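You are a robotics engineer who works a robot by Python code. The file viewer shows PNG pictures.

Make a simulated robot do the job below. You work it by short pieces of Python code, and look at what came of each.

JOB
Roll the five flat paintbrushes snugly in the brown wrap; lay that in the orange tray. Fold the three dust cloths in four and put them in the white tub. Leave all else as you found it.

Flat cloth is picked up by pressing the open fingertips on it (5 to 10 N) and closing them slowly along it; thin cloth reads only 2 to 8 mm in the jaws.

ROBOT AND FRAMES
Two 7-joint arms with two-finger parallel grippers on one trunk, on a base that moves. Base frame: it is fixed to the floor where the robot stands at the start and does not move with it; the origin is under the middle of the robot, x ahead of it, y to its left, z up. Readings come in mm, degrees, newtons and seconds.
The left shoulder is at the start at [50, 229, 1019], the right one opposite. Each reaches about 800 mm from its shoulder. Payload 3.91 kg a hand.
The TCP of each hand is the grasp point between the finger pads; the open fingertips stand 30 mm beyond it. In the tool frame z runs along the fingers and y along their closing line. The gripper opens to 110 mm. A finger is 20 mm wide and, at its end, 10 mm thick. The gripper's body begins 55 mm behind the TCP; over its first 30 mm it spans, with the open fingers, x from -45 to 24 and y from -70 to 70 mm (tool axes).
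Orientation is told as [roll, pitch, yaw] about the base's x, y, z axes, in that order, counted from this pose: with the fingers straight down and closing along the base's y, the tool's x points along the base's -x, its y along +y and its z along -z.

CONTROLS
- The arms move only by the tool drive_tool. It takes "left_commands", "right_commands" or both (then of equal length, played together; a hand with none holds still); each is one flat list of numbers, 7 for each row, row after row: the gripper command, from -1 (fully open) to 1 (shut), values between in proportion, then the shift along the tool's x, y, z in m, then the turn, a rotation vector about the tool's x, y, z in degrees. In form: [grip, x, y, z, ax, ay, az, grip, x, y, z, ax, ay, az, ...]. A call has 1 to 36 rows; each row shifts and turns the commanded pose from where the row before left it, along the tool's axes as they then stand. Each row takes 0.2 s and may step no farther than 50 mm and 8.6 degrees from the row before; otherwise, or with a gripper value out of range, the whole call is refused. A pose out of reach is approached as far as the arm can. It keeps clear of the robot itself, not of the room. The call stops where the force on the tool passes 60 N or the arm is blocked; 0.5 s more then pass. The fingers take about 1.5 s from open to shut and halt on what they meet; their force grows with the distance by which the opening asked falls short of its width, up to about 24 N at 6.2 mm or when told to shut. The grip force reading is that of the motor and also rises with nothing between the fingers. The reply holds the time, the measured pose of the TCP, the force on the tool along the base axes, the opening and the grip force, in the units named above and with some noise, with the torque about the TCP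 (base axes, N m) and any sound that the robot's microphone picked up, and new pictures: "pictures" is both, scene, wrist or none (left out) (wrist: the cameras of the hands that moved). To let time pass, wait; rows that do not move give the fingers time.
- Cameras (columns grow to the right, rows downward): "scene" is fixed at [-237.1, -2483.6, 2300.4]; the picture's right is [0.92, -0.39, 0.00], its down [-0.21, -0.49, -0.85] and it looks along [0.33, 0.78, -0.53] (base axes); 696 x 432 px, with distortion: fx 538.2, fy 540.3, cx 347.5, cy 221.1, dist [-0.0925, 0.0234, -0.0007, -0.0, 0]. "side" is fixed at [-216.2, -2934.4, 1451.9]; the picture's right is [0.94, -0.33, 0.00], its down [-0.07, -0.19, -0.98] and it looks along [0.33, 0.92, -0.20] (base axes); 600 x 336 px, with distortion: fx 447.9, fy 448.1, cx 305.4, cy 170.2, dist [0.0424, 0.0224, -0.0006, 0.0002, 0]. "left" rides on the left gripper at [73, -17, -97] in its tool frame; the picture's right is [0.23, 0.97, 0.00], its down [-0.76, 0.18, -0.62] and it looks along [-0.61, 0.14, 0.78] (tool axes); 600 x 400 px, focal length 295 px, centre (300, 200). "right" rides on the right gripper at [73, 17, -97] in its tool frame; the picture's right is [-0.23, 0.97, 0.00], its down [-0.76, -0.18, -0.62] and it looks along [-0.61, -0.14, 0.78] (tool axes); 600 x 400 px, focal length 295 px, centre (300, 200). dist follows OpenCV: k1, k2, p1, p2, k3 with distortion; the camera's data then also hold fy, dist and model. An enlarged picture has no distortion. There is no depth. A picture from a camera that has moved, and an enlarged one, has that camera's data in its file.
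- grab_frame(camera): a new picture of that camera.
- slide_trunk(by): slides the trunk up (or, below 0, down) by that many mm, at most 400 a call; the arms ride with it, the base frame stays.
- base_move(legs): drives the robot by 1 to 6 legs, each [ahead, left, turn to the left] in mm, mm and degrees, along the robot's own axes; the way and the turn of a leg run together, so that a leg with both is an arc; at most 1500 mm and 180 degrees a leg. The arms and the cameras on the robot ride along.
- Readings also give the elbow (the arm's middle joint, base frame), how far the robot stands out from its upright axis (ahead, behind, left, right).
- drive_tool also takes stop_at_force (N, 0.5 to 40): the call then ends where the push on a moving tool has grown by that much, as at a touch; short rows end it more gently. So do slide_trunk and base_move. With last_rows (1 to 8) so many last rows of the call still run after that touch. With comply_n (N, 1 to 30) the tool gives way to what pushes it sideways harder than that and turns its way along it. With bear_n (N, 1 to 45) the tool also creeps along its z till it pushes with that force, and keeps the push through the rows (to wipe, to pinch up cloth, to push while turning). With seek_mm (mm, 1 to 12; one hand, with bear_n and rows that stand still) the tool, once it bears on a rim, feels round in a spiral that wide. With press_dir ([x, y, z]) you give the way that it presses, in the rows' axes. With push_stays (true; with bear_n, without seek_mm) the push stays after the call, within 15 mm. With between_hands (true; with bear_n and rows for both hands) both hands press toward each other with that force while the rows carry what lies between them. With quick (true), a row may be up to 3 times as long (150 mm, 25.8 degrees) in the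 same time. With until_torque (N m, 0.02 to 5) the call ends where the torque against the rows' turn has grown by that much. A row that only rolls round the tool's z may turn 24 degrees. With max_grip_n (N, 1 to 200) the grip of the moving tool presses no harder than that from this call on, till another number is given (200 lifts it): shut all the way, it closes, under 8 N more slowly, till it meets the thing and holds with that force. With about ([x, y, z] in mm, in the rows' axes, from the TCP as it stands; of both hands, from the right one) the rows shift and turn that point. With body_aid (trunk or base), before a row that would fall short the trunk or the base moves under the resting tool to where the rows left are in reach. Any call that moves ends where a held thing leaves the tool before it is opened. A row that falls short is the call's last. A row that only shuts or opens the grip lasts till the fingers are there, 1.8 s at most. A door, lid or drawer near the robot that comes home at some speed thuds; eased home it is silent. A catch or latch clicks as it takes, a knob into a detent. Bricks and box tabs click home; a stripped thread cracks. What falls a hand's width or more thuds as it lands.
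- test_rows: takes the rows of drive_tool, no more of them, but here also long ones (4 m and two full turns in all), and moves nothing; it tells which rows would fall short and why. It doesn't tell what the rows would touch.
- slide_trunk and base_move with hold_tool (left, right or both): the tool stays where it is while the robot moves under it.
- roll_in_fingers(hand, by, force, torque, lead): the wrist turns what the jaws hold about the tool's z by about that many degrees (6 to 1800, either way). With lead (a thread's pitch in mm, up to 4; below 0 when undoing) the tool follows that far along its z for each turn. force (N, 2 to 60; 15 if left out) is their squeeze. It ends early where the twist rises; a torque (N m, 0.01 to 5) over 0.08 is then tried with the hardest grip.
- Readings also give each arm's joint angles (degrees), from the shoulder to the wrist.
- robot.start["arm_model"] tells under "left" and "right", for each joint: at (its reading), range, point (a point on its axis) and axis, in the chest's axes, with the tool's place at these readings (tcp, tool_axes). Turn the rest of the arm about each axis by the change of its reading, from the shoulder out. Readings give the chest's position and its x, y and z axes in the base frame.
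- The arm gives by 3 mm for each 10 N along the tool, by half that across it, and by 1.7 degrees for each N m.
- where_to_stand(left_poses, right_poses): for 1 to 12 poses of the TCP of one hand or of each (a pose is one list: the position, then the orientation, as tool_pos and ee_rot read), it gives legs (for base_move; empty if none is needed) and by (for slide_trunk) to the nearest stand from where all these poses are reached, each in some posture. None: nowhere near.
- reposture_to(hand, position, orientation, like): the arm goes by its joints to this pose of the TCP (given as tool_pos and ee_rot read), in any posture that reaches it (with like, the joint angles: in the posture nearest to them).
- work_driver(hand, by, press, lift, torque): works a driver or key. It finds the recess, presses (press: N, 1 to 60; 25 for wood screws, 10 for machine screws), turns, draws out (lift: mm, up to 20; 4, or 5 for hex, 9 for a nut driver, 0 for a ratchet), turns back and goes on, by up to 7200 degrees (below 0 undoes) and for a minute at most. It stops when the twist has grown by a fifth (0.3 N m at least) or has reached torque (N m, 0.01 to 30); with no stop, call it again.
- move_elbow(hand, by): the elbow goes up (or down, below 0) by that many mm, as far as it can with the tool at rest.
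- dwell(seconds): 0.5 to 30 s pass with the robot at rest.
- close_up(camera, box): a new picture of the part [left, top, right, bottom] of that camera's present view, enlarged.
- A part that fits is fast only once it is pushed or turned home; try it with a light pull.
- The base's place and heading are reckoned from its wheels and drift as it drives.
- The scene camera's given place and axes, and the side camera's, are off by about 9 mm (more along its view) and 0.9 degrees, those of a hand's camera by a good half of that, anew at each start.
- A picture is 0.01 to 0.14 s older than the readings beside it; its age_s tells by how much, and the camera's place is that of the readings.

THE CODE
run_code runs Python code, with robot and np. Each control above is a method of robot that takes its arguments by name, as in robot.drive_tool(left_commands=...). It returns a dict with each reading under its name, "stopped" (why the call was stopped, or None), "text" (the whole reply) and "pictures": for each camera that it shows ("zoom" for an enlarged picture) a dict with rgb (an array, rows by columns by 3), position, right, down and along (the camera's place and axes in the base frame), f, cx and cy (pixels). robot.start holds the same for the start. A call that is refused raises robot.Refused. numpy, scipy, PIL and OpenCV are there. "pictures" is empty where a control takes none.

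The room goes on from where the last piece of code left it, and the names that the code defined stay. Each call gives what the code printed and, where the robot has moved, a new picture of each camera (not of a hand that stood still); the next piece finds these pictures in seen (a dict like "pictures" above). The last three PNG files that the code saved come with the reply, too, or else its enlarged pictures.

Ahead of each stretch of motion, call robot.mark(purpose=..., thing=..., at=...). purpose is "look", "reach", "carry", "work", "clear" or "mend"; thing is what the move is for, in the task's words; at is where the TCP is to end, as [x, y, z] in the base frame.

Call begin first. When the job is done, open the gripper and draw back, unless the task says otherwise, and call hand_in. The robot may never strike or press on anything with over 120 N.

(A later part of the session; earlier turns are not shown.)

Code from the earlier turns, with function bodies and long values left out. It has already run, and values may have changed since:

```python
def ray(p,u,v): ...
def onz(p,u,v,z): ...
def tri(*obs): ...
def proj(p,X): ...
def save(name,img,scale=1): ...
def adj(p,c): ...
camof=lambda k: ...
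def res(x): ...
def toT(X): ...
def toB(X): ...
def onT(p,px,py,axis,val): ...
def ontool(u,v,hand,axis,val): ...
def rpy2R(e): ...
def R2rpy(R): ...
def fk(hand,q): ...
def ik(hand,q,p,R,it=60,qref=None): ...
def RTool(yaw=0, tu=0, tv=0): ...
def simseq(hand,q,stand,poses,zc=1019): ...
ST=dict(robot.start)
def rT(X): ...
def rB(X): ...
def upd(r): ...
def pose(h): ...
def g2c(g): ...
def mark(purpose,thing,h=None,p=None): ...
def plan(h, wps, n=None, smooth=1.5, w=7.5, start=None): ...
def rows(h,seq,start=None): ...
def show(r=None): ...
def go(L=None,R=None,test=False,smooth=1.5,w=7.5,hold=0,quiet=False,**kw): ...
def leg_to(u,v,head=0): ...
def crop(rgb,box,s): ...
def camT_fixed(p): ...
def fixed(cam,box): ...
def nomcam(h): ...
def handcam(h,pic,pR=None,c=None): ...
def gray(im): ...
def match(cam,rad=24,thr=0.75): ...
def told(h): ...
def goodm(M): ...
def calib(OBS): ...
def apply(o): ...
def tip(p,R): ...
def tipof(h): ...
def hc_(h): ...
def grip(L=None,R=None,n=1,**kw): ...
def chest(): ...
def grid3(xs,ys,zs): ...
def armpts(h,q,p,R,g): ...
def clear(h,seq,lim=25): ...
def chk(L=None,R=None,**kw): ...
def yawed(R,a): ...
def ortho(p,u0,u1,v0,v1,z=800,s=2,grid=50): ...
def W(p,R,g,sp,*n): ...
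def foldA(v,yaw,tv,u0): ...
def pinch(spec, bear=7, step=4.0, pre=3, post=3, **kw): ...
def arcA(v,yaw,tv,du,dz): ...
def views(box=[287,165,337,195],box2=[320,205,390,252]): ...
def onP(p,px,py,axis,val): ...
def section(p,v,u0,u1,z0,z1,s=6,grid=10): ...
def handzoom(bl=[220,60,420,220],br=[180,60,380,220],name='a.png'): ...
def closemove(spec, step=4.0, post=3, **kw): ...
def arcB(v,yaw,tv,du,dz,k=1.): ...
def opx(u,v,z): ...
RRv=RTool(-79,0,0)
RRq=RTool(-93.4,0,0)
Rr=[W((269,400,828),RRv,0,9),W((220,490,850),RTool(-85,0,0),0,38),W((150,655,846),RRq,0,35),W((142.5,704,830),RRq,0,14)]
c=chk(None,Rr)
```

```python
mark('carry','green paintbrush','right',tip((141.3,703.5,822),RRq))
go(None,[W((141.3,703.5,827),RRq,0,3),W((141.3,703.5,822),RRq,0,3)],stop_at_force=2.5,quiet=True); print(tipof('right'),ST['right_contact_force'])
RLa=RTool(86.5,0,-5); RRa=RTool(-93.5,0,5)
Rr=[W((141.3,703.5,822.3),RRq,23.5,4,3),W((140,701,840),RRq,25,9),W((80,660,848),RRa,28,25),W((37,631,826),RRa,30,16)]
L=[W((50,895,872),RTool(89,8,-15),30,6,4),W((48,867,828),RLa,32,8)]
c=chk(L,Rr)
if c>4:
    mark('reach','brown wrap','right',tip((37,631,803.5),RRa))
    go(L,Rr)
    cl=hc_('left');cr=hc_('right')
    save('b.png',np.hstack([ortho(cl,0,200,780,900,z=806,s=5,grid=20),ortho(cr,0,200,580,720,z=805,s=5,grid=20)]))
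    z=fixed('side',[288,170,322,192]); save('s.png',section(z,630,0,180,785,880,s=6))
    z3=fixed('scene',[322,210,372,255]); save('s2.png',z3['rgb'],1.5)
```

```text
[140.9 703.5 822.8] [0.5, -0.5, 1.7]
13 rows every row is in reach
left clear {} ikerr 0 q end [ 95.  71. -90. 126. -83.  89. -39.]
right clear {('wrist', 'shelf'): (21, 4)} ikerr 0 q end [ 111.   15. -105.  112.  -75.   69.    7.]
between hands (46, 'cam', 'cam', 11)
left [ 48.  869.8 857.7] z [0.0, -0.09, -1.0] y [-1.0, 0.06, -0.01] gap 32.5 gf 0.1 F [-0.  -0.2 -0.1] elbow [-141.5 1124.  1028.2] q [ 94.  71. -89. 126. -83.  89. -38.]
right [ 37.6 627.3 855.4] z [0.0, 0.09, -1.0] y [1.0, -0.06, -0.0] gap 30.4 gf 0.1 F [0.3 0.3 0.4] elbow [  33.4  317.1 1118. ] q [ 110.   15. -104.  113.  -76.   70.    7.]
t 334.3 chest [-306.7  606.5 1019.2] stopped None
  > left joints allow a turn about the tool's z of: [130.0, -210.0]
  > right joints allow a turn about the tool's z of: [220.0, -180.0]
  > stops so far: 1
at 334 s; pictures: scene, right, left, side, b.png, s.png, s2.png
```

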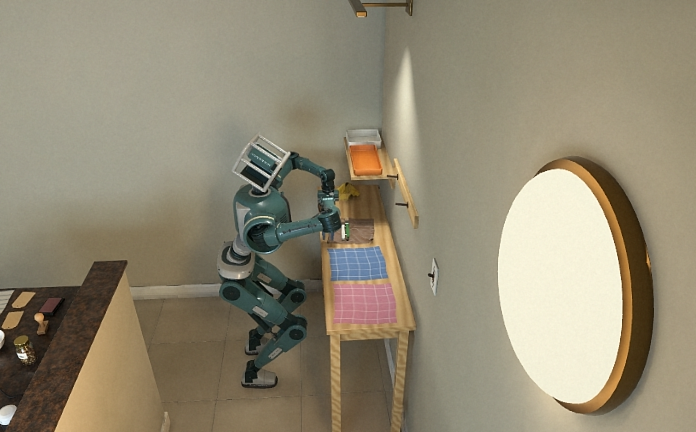

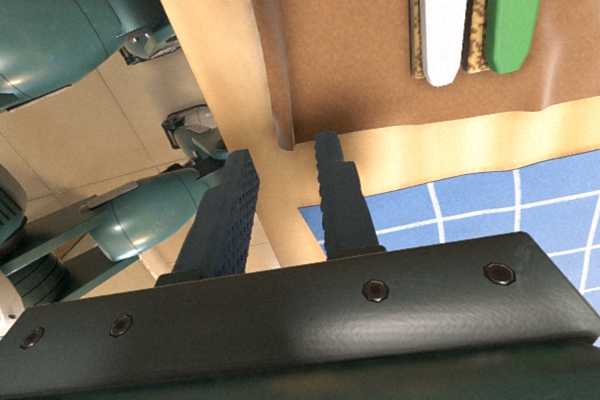

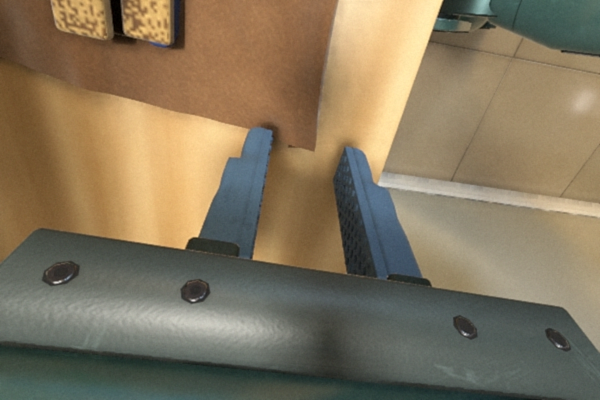

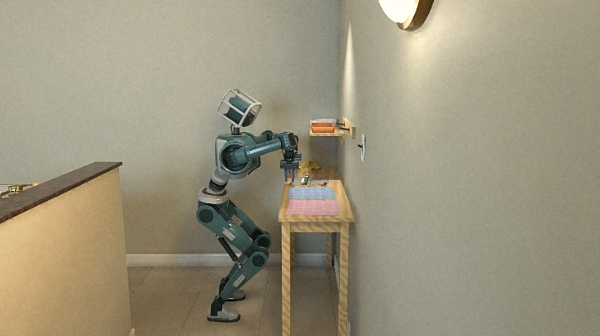

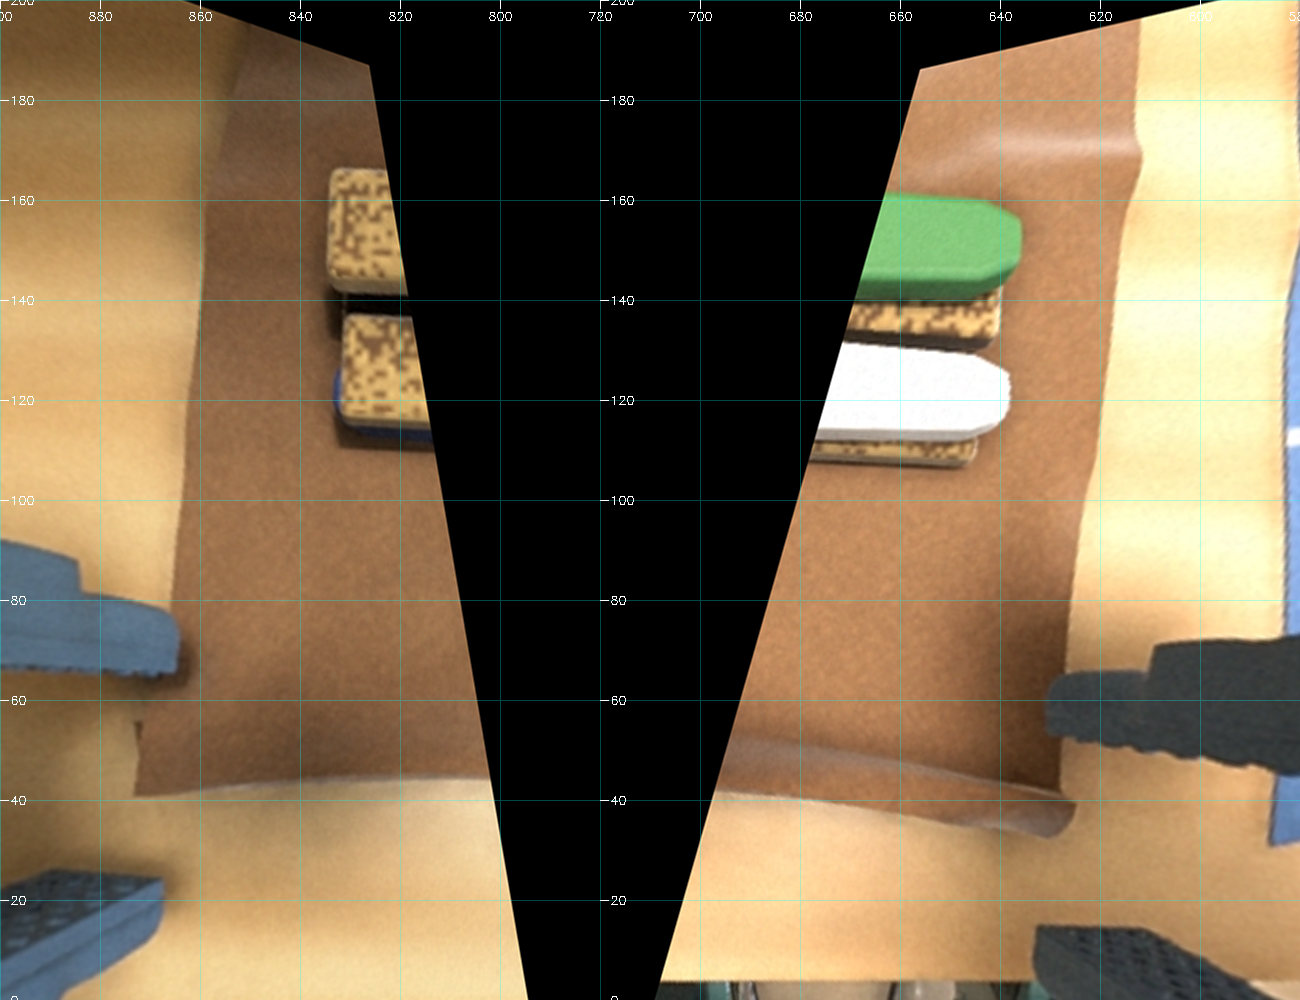

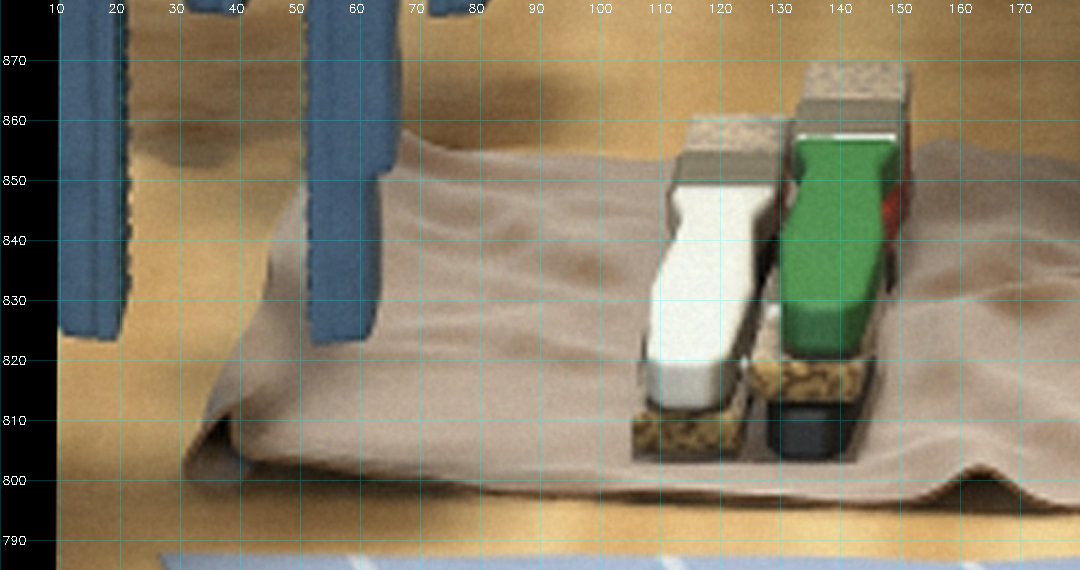

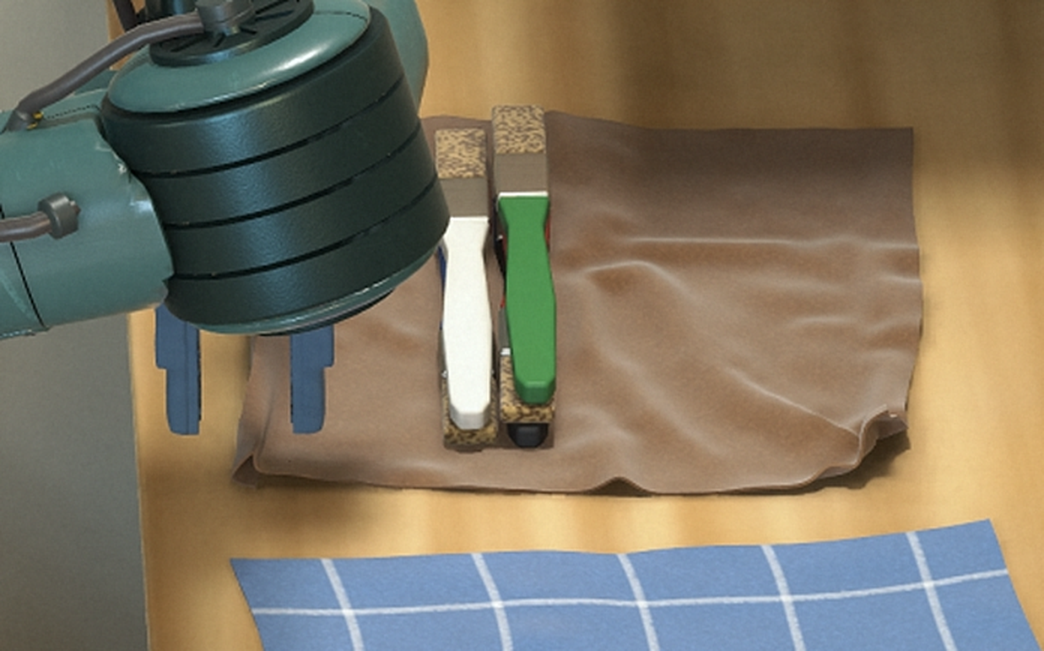

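```python
L=[W((47.5,866.5,814),RLa,25,8),W((47.5,866,803.6),RLa,25,6)]
Rr=[W((37.5,633,814),RRa,24,8),W((37.5,633,802.3),RRa,24,6)]
go(L,Rr,stop_at_force=6,quiet=True); print(tipof('left'),tipof('right'),ST['left_contact_force'],ST['right_contact_force'])
closemove({'left':((0.8,0,0),0),'right':((0.2,0,0),0)},max_grip_n=15,post=2)
handzoom()
z=fixed('side',[288,170,322,192]); save('s.png',section(z,630,0,180,785,880,s=6))
```

```text
[ 47.9 866.2 803.5] [ 37.4 633.9 802.5] [-0.2, -0.4, -0.2] [0.4, -0.2, 0.4]
left [ 56.5 868.7 833.6] z [-0.0, -0.09, -1.0] y [-1.0, 0.07, -0.01] gap 2.2 gf 14.6 F [ 0.1 -0.5  0. ] elbow [-134.3 1120.8 1022.1] q [ 91.  70. -91. 124. -87.  86. -39.]
right [ 39.2 631.2 832.5] z [0.0, 0.09, -1.0] y [1.0, -0.07, -0.0] gap 5.9 gf 14.3 F [0.2 0.2 0.4] elbow [  37.8  326.2 1110.1] q [ 108.   14. -107.  112.  -78.   67.    8.]
t 337.7 chest [-306.9  606.7 1019.7] stopped None
  > left joints allow a turn about the tool's z of: [130.0, -210.0]
  > right joints allow a turn about the tool's z of: [220.0, -180.0]
  > stops so far: 1
left tip [ 56.5 866.1 803.7]
right tip [ 39.3 633.9 802.6]
at 338 s; pictures: scene, right, left, side, a.png, s.png
```

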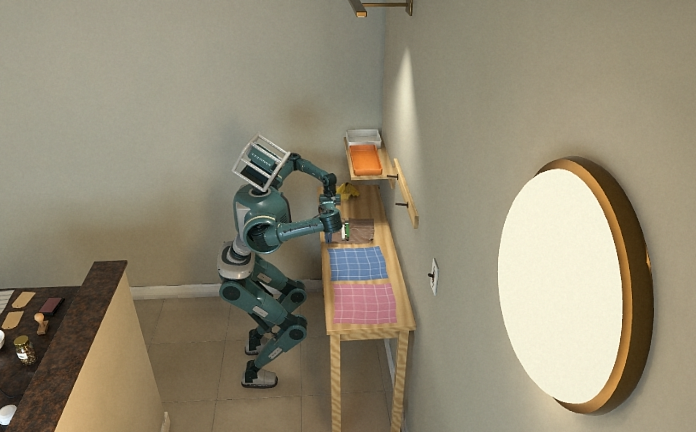

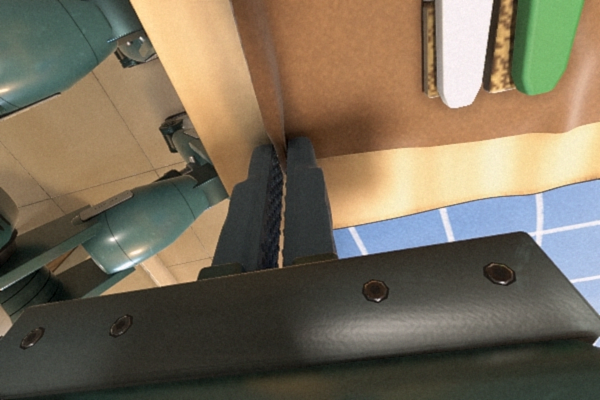

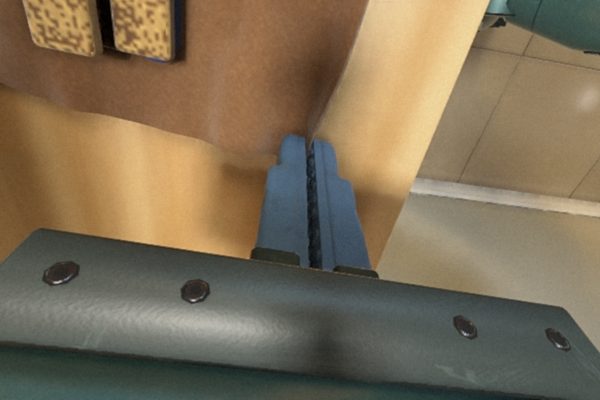

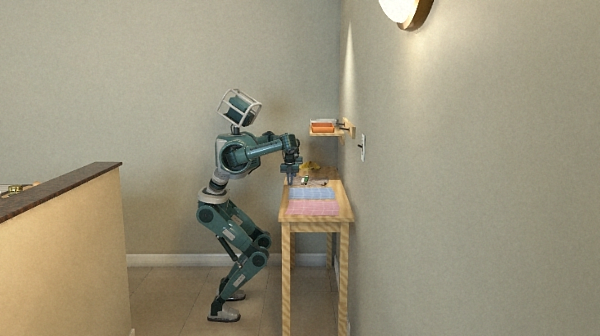

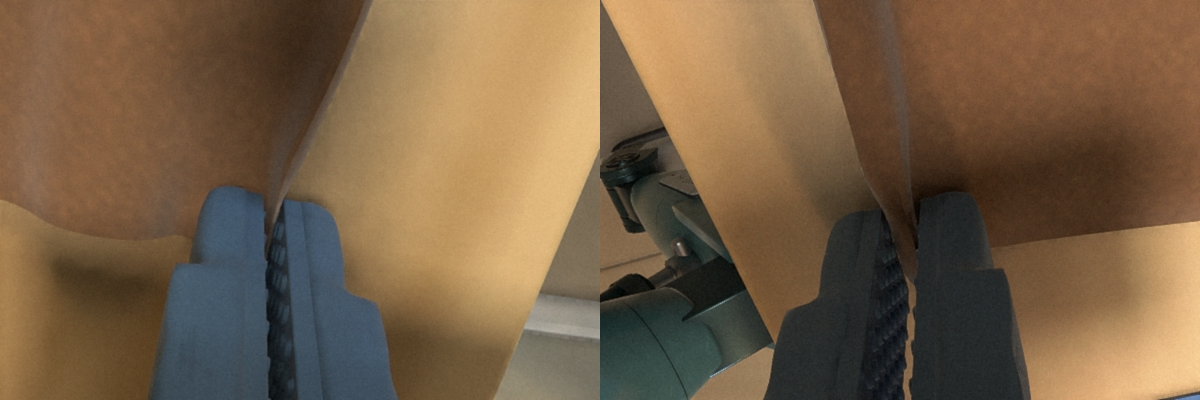

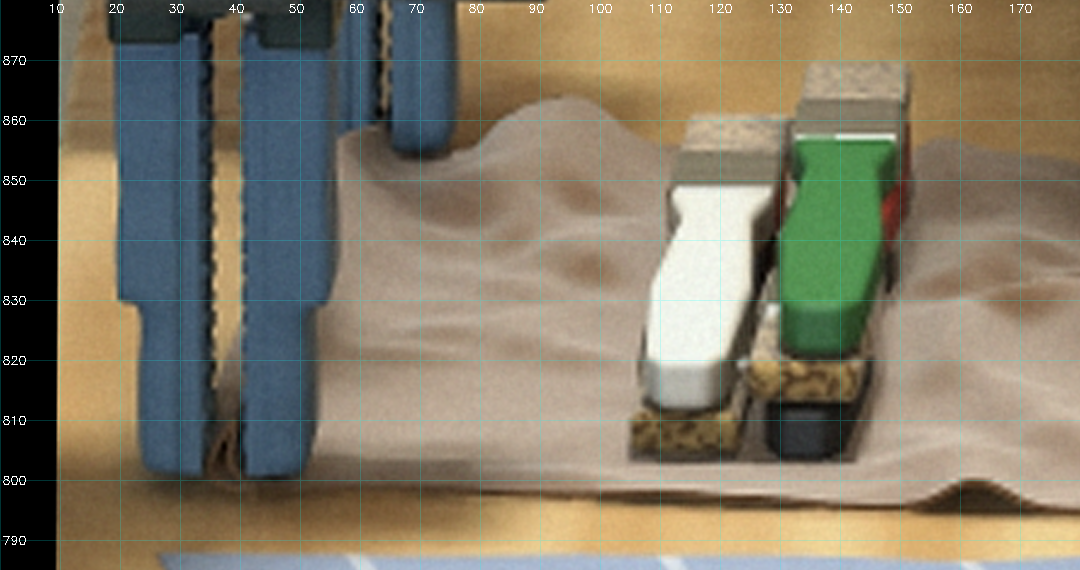

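```python
def arc2(pts,du,v0,v1,yaw,tv,dz=0):
    n=len(pts);return [W((u+du,v0+(v1-v0)*(i+1)/n,z+dz),RTool(yaw,t,tv),0,sp) for i,(u,z,t,sp) in enumerate(pts)]
pts=[(48,818,-6,10),(66,836,-18,12),(95,846,-28,12),(124,848,-32,12),(142,843,-32,9)]
L=arc2(pts,8,866.3,860.5,86.5,-9,1);Rr=arc2(pts,0,633.5,627,-93.5,9)
c=chk(L,Rr)
if c>4:
    mark('work','brown wrap','left',L[-1][0])
    go(L,Rr)
    z=fixed('side',[296,170,330,192]); save('s.png',section(z,630,60,240,785,880,s=6))
    handzoom([180,20,480,220],[120,20,420,220])
```

```text
14 rows every row is in reach
left clear {('wrist', 'shelf'): (5, 6), ('fore', 'shelf'): (17, 7), ('wrist', 'trayF'): (22, 6)} ikerr 0 q end [ 94.  40. -95.  68. -62. 112. -59.]
right clear {} ikerr 0 q end [  96.    6. -100.   58.  -49.   98.  -31.]
between hands (46, 'cam', 'cam', 0)
left [165.8 864.7 869.6] z [-0.52, -0.16, -0.84] y [-0.85, 0.06, 0.52] gap 2.2 gf 14.8 F [ 0.1 -0.4 -0.3] elbow [  -9.5 1019.7 1048.2] q [  98.   39. -102.   68.  -58.  109.  -60.]
right [157.4 622.3 867.2] z [-0.52, 0.15, -0.84] y [0.84, -0.06, -0.54] gap 6.2 gf 14.8 F [0.3 0.  0.5] elbow [  54.9  369.9 1045. ] q [ 95.   6. -99.  58. -50.  98. -31.]
t 341.0 chest [-306.9  606.9 1018.8] stopped None
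  > left joints allow a turn about the tool's z of: [110.0, -240.0]
  > right joints allow a turn about the tool's z of: [220.0, -140.0]
  > stops so far: 1
at 341 s; pictures: scene, right, left, side, s.png, a.png
```

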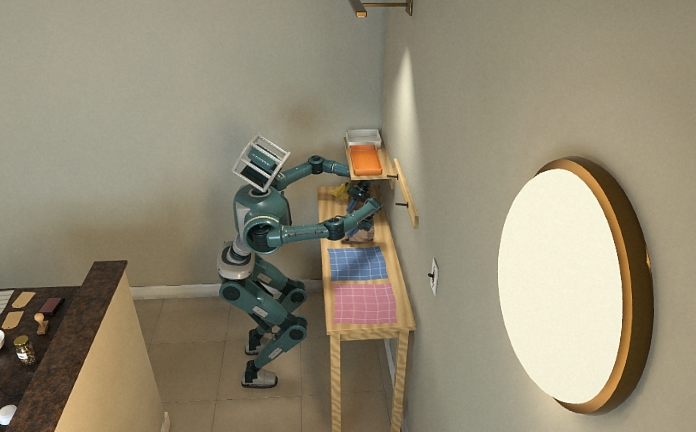

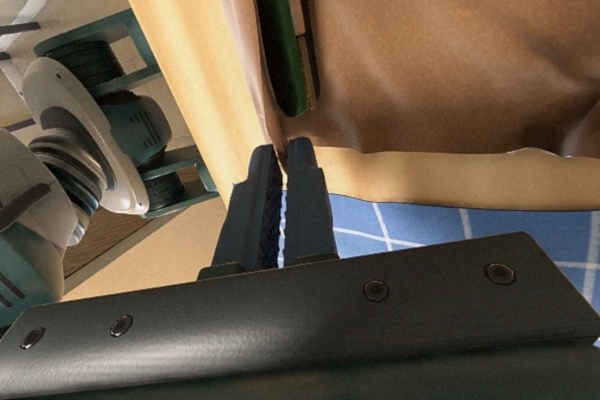

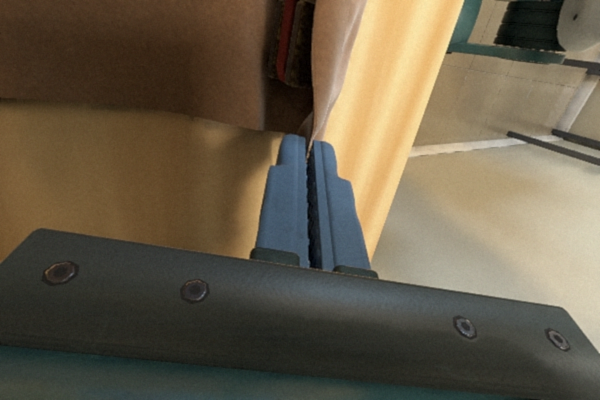

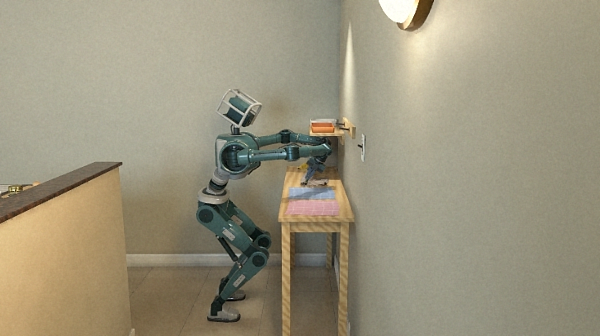

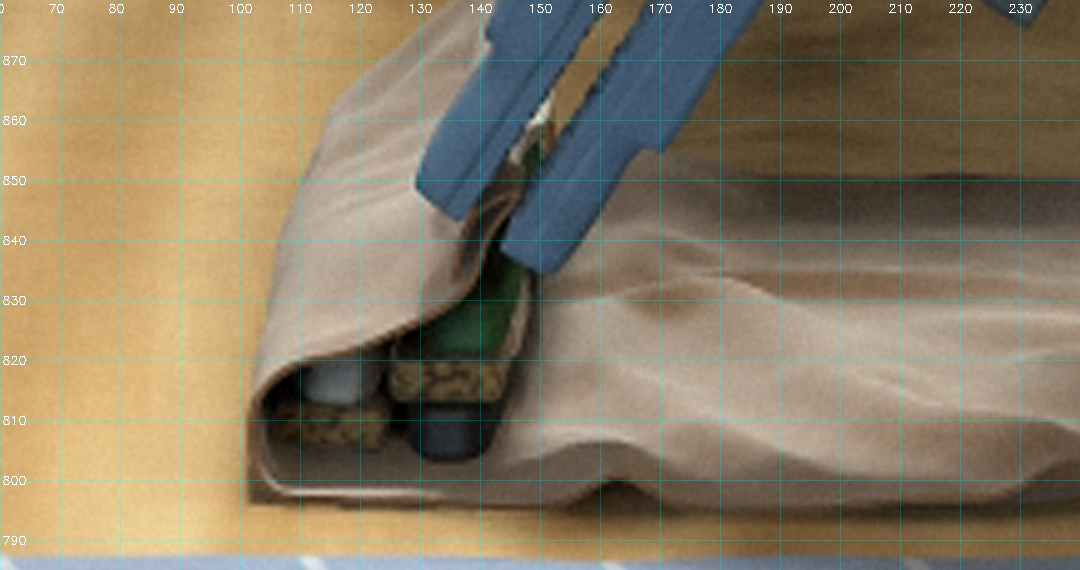

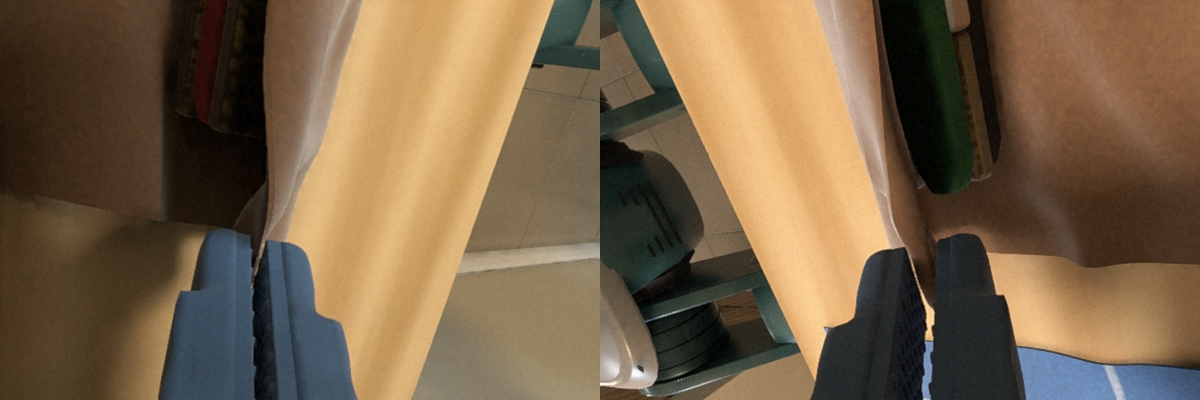

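```python
pts=[(150,835,-34,5),(154,826,-35,5)]
L=arc2(pts,8.5,860.5,860.5,86.5,-9,1.5);Rr=arc2(pts,0,627,626,-93.5,9)
c=chk(L,Rr)
if c>4:
    mark('work','brown wrap','left',L[-1][0])
    go(L,Rr,stop_at_force=4)
    z=fixed('side',[296,170,330,192]); save('s.png',section(z,630,60,240,785,880,s=6))
    handzoom([180,20,480,220],[120,20,420,220])
```

```text
7 rows every row is in reach
left clear {('wrist', 'shelf'): (18, 0), ('fore', 'shelf'): (19, 0)} ikerr 0 q end [  95.   34. -104.   59.  -58.  111.  -65.]
right clear {} ikerr 0 q end [  93.    2. -100.   48.  -50.  102.  -36.]
between hands (63, 'cam', 'cam', 0)
left [179.8 865.5 851.6] z [-0.57, -0.16, -0.81] y [-0.82, 0.06, 0.57] gap 2.2 gf 14.7 F [-0.2 -0.2 -0.1] elbow [   5.4  997.9 1035. ] q [  94.   34. -102.   59.  -58.  111.  -64.]
right [171.1 621.6 850.4] z [-0.57, 0.16, -0.81] y [0.81, -0.06, -0.58] gap 6.2 gf 14.9 F [0.3 0.2 0.3] elbow [  55.1  390.3 1028.1] q [ 92.   2. -99.  48. -50. 102. -36.]
t 342.7 chest [-307.   607.  1018.8] stopped None
  > left joints allow a turn about the tool's z of: [110.0, -250.0]
  > right joints allow a turn about the tool's z of: [220.0, -140.0]
  > stops so far: 1
at 343 s; pictures: scene, right, left, side, s.png, a.png
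```

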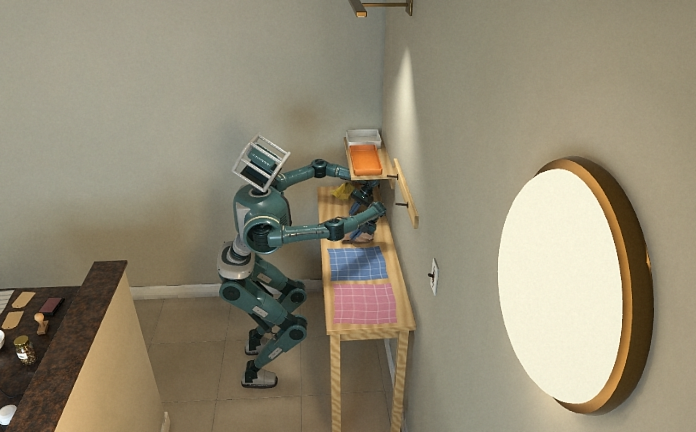

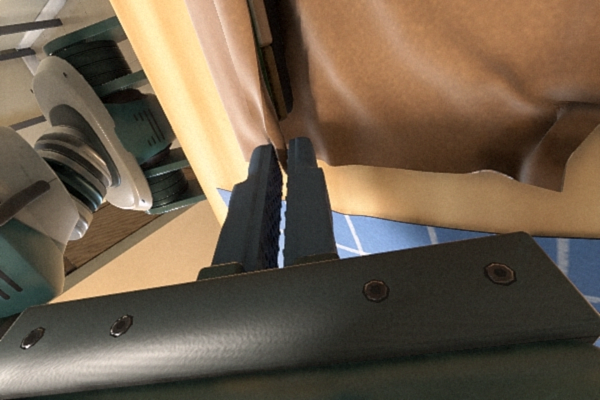

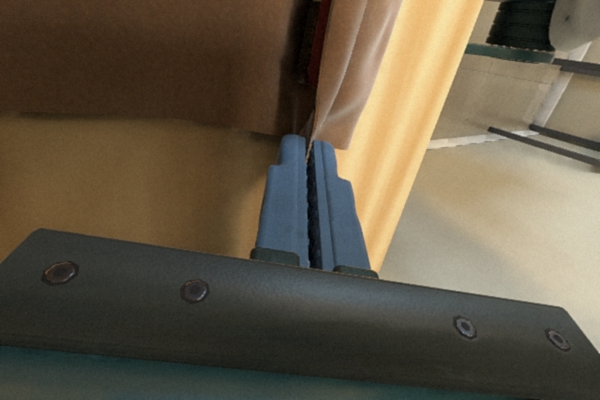

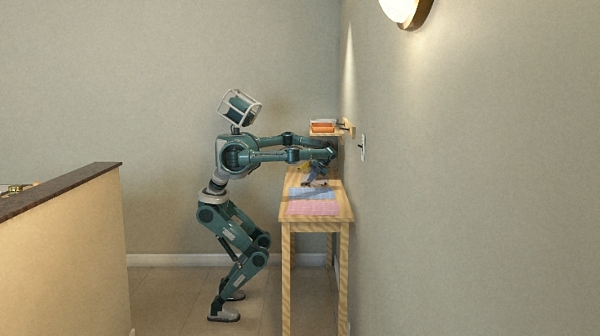

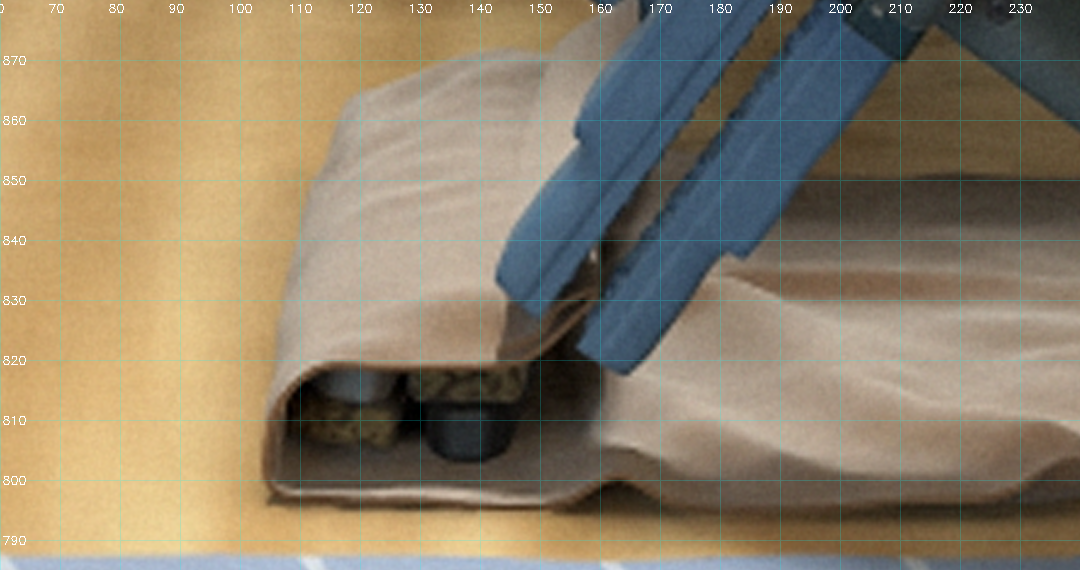

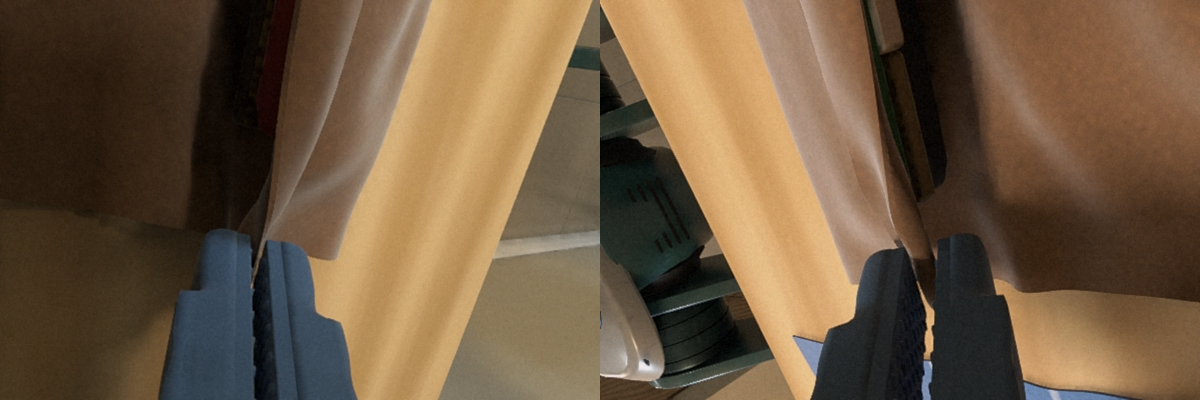

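```python
RLa=RTool(86.5,-35,-9); RRa=RTool(-93.5,-35,9); RLb=RTool(85,3,-5); RRb=RTool(-95,3,5)
L=[W((164,861,823),RLa,14,3,2),W((166,862,818),RLa,17,3,2),W((170,886,819),RLa,20,10),W((215,880,826),RTool(86,-16,-7),24,16),W((282,842,824),RLb,25,16)]
Rr=[W((155.5,625.5,822),RRa,16,3,2),W((157.5,625,817),RRa,18,3,2),W((161,600,819),RRa,20,10),W((205,600,832),RTool(-94,-16,7),24,16),W((266,614,830),RRb,28,16)]
c=chk(L,Rr)
if c>4:
    mark('reach','brown wrap','left',tip((282,842,803.5),RLb))
    go(L,Rr)
    cl=hc_('left');cr=hc_('right')
    save('b.png',np.hstack([ortho(cl,140,320,780,900,z=803,s=5,grid=20),ortho(cr,140,320,570,710,z=805,s=5,grid=20)]))
    z=fixed('side',[298,170,334,192]); save('s.png',section(z,620,90,300,785,880,s=5.5))
```

```text
15 rows every row is in reach
left clear {('wrist', 'shelf'): (11, 11), ('fore', 'shelf'): (11, 12)} ikerr 0 q end [ 96.  35. -96.  67. -82.  84. -64.]
right clear {} ikerr 0 q end [ 101.    5. -105.   58.  -72.   78.  -34.]
between hands (39, 'cam', 'cam', 14)
left [280.2 844.7 853.6] z [0.05, -0.09, -0.99] y [-0.99, 0.09, -0.06] gap 25.7 gf 0.0 F [ 0.1 -0.5  0. ] elbow [   2.4 1000.3 1051.2] q [  98.   35. -100.   67.  -79.   83.  -65.]
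right [264.6 611.1 859.1] z [0.05, 0.08, -1.0] y [1.0, -0.09, 0.04] gap 28.5 gf 0.2 F [ 0.5 -0.  -0.1] elbow [  50.8  375.8 1075.9] q [ 102.    4. -106.   58.  -71.   78.  -35.]
t 346.1 chest [-307.   606.9 1018.6] stopped None
  > left joints allow a turn about the tool's z of: [100.0, -240.0]
  > right joints allow a turn about the tool's z of: [220.0, -140.0]
  > stops so far: 1
at 346 s; pictures: scene, right, left, side, b.png, s.png
```

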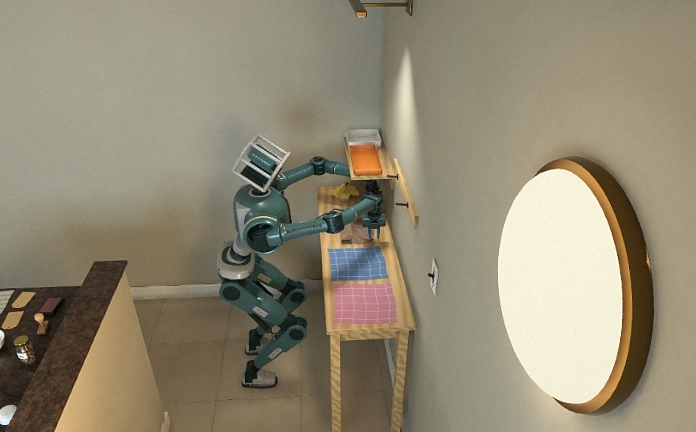

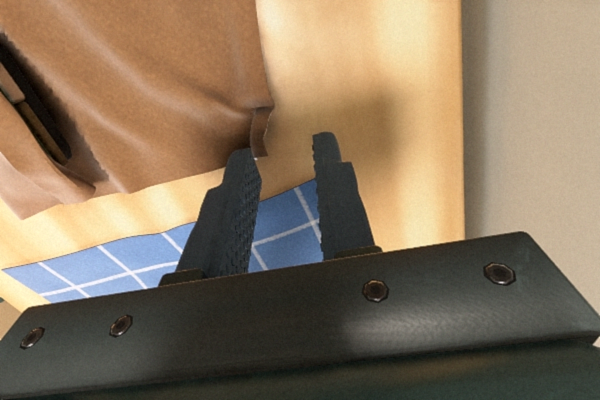

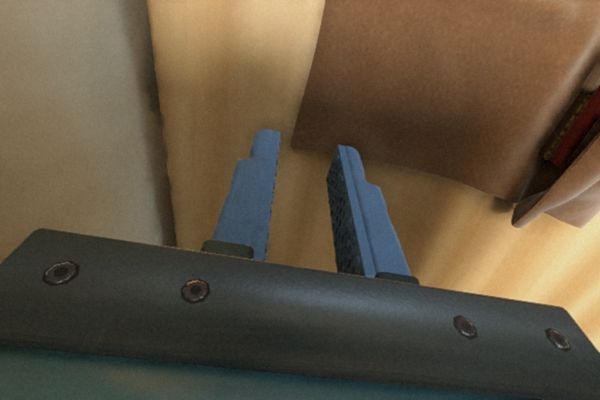

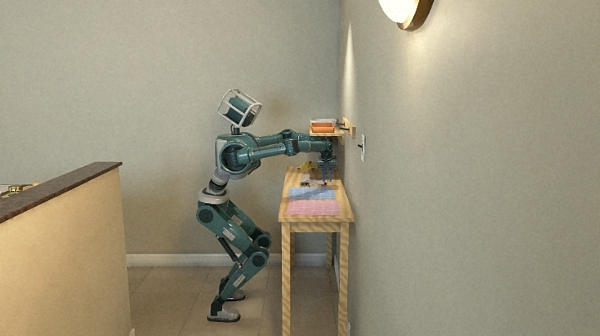

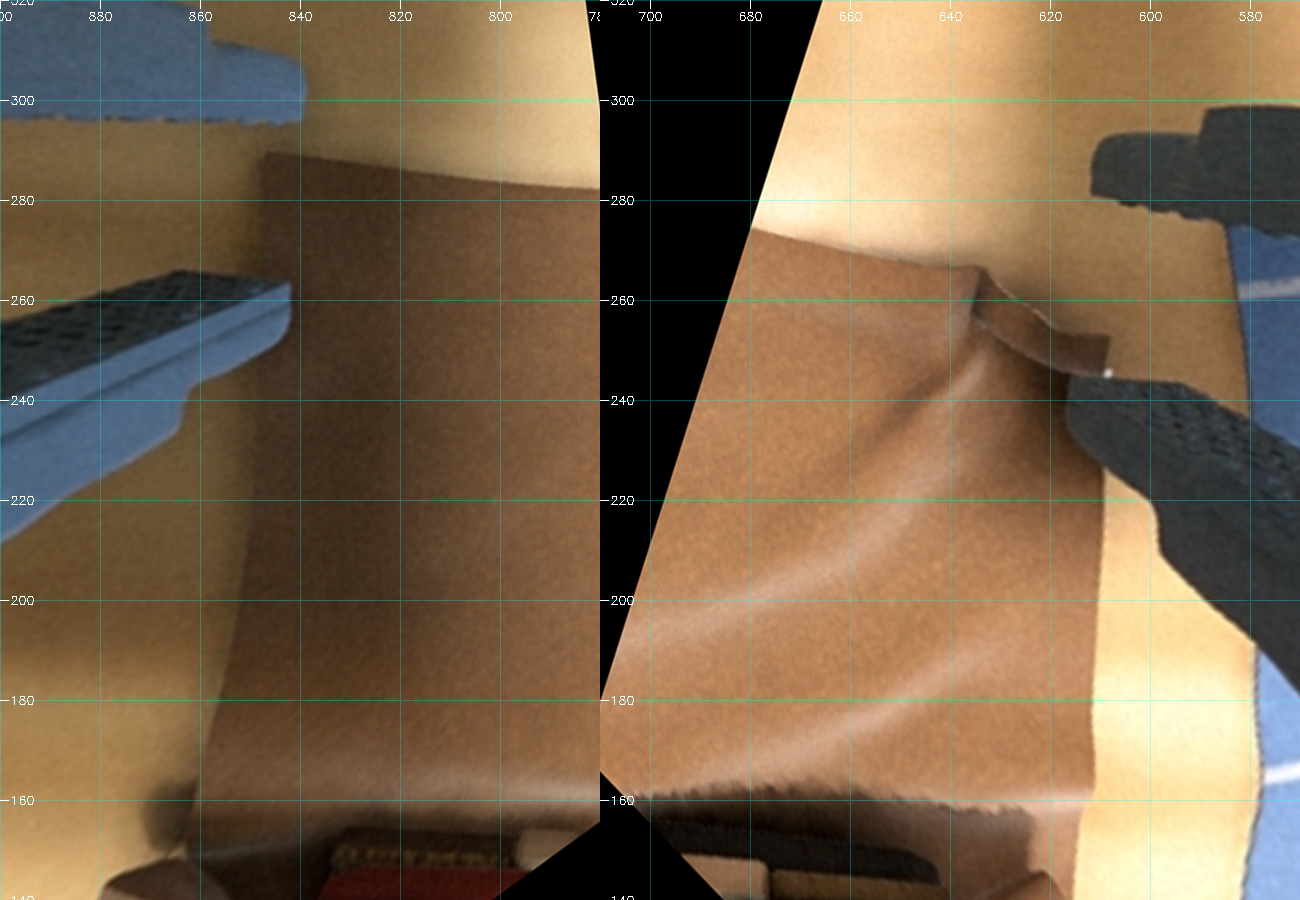

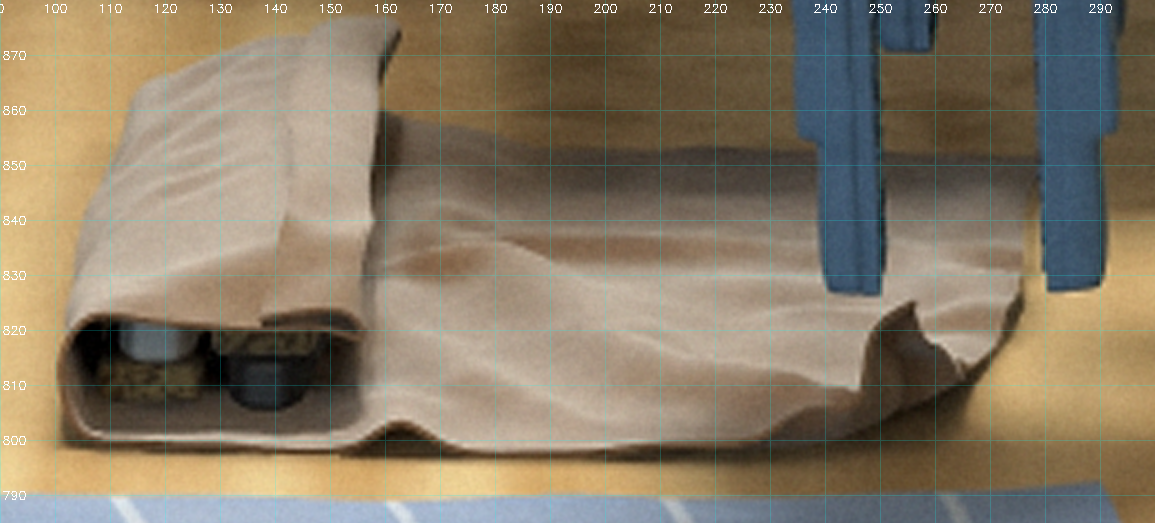

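```python
RLb=RTool(83.5,-1.5,-4); RRb=RTool(-100,0,5)
L=[W((278.5,841,814),RLb,24.5,8),W((278,841,803.4),RLb,24.5,6)]
Rr=[W((257,615,830),RRb,30,5,2),W((255.5,616,810),RRb,30,6)]
c=chk(L,Rr)
if c>4:
    go(L,Rr,stop_at_force=6,quiet=True); print(tipof('left'),tipof('right'),ST['left_contact_force'],ST['right_contact_force'])
    handzoom(name='b.png')
    z=fixed('side',[298,170,334,192]); save('s.png',section(z,620,90,300,785,880,s=5.5))
```

```text
7 rows every row is in reach
left clear {('wrist', 'shelf'): (15, 0), ('fore', 'shelf'): (9, 0)} ikerr 0 q end [  96.   32. -101.   62.  -78.   85.  -68.]
right clear {} ikerr 0 q end [ 100.    4. -107.   58.  -70.   78.  -29.]
between hands (36, 'cam', 'cam', 6)
[278.6 840.6 802.7] [255.8 616.3 810. ] [0.0, -0.5, -0.2] [0.2, -0.5, 0.2]
at 348 s; pictures: scene, right, left, side, b.png, s.png
```

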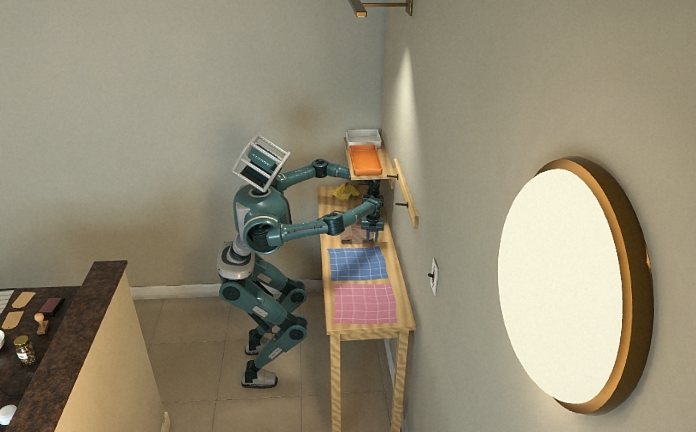

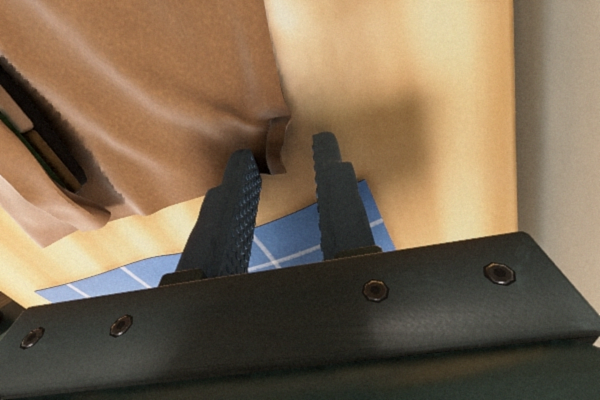

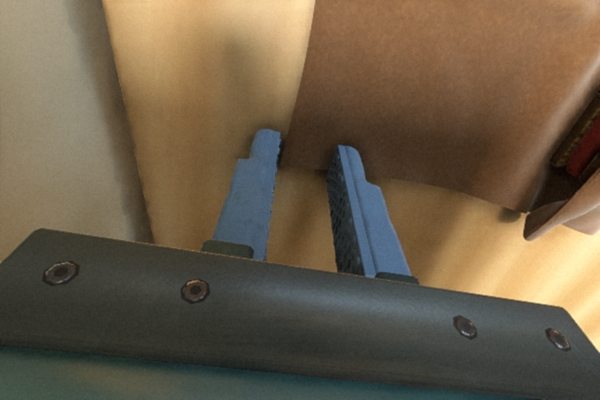

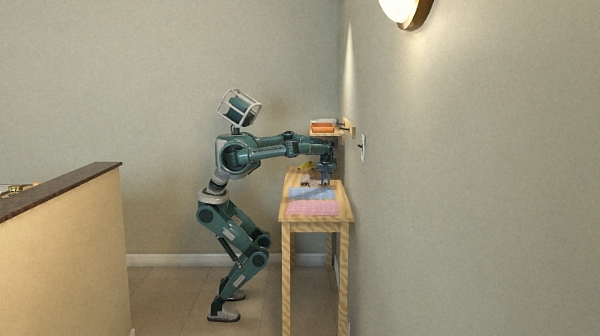

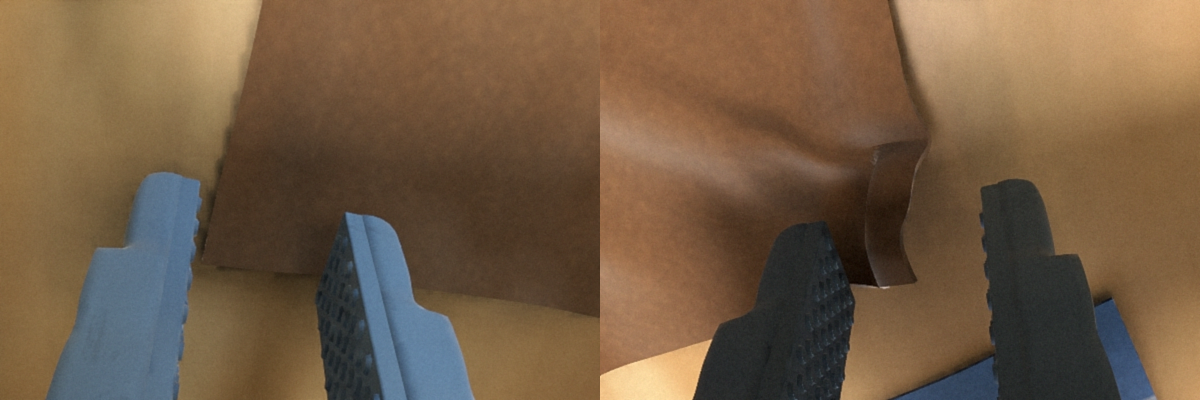

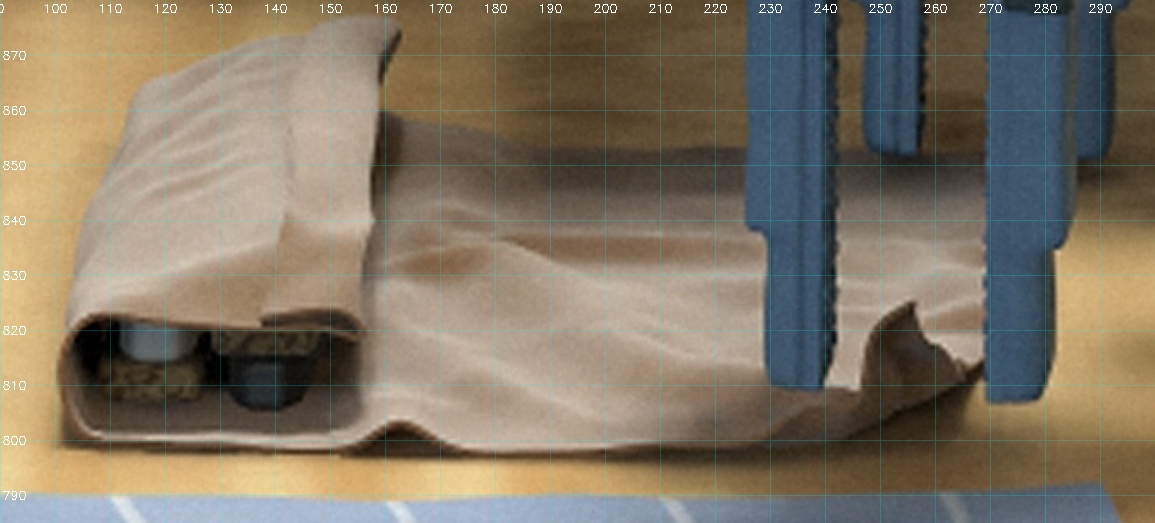

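```python
d=np.array([-np.cos(np.radians(6.5)),np.sin(np.radians(6.5)),0])
pinch({'left':d},max_grip_n=15,pre=2,post=2)
closemove({'right':((-0.35,0,0),0)},max_grip_n=15,post=2,step=8)
handzoom(name='b.png')
z=fixed('side',[298,170,334,192]); save('s.png',section(z,620,90,300,785,880,s=5.5))
```

```text
left [268.5 843.3 830.5] z [-0.02, -0.07, -1.0] y [-0.99, 0.11, 0.01] gap 2.5 gf 14.6 F [ 1.9 -0.3  7.8] elbow [   6.1  996.2 1041. ] q [  96.   34. -101.   66.  -79.   84.  -66.]
right [255.5 613.6 840.3] z [-0.0, 0.09, -1.0] y [0.98, -0.17, -0.02] gap 28.5 gf 0.0 F [ 0.5 -0.3  0.4] elbow [  52.   377.6 1064.9] q [ 100.    4. -107.   57.  -70.   78.  -30.]
t 350.4 chest [-307.4  606.7 1018.6] stopped None
  > left joints allow a turn about the tool's z of: [100.0, -240.0]
  > stops so far: 1
left tip [267.8 841.2 800.6]
left [268.5 843.3 830.5] z [-0.02, -0.07, -1.0] y [-0.99, 0.11, 0.01] gap 2.5 gf 15.0 F [ 1.8 -0.1  7.8] elbow [   6.1  996.2 1041. ] q [  96.   34. -101.   66.  -79.   84.  -66.]
right [250.8 613.6 840.4] z [0.0, 0.09, -1.0] y [0.98, -0.17, -0.01] gap 1.9 gf 14.5 F [ 0.3 -0.3 -0.2] elbow [  51.6  373.1 1067.1] q [ 100.    5. -107.   60.  -70.   78.  -28.]
t 352.6 chest [-307.4  606.7 1018.6] stopped None
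  > right joints allow a turn about the tool's z of: [210.0, -140.0]
  > stops so far: 1
right tip [250.9 616.3 810.5]
at 353 s; pictures: scene, right, left, side, b.png, s.png
```

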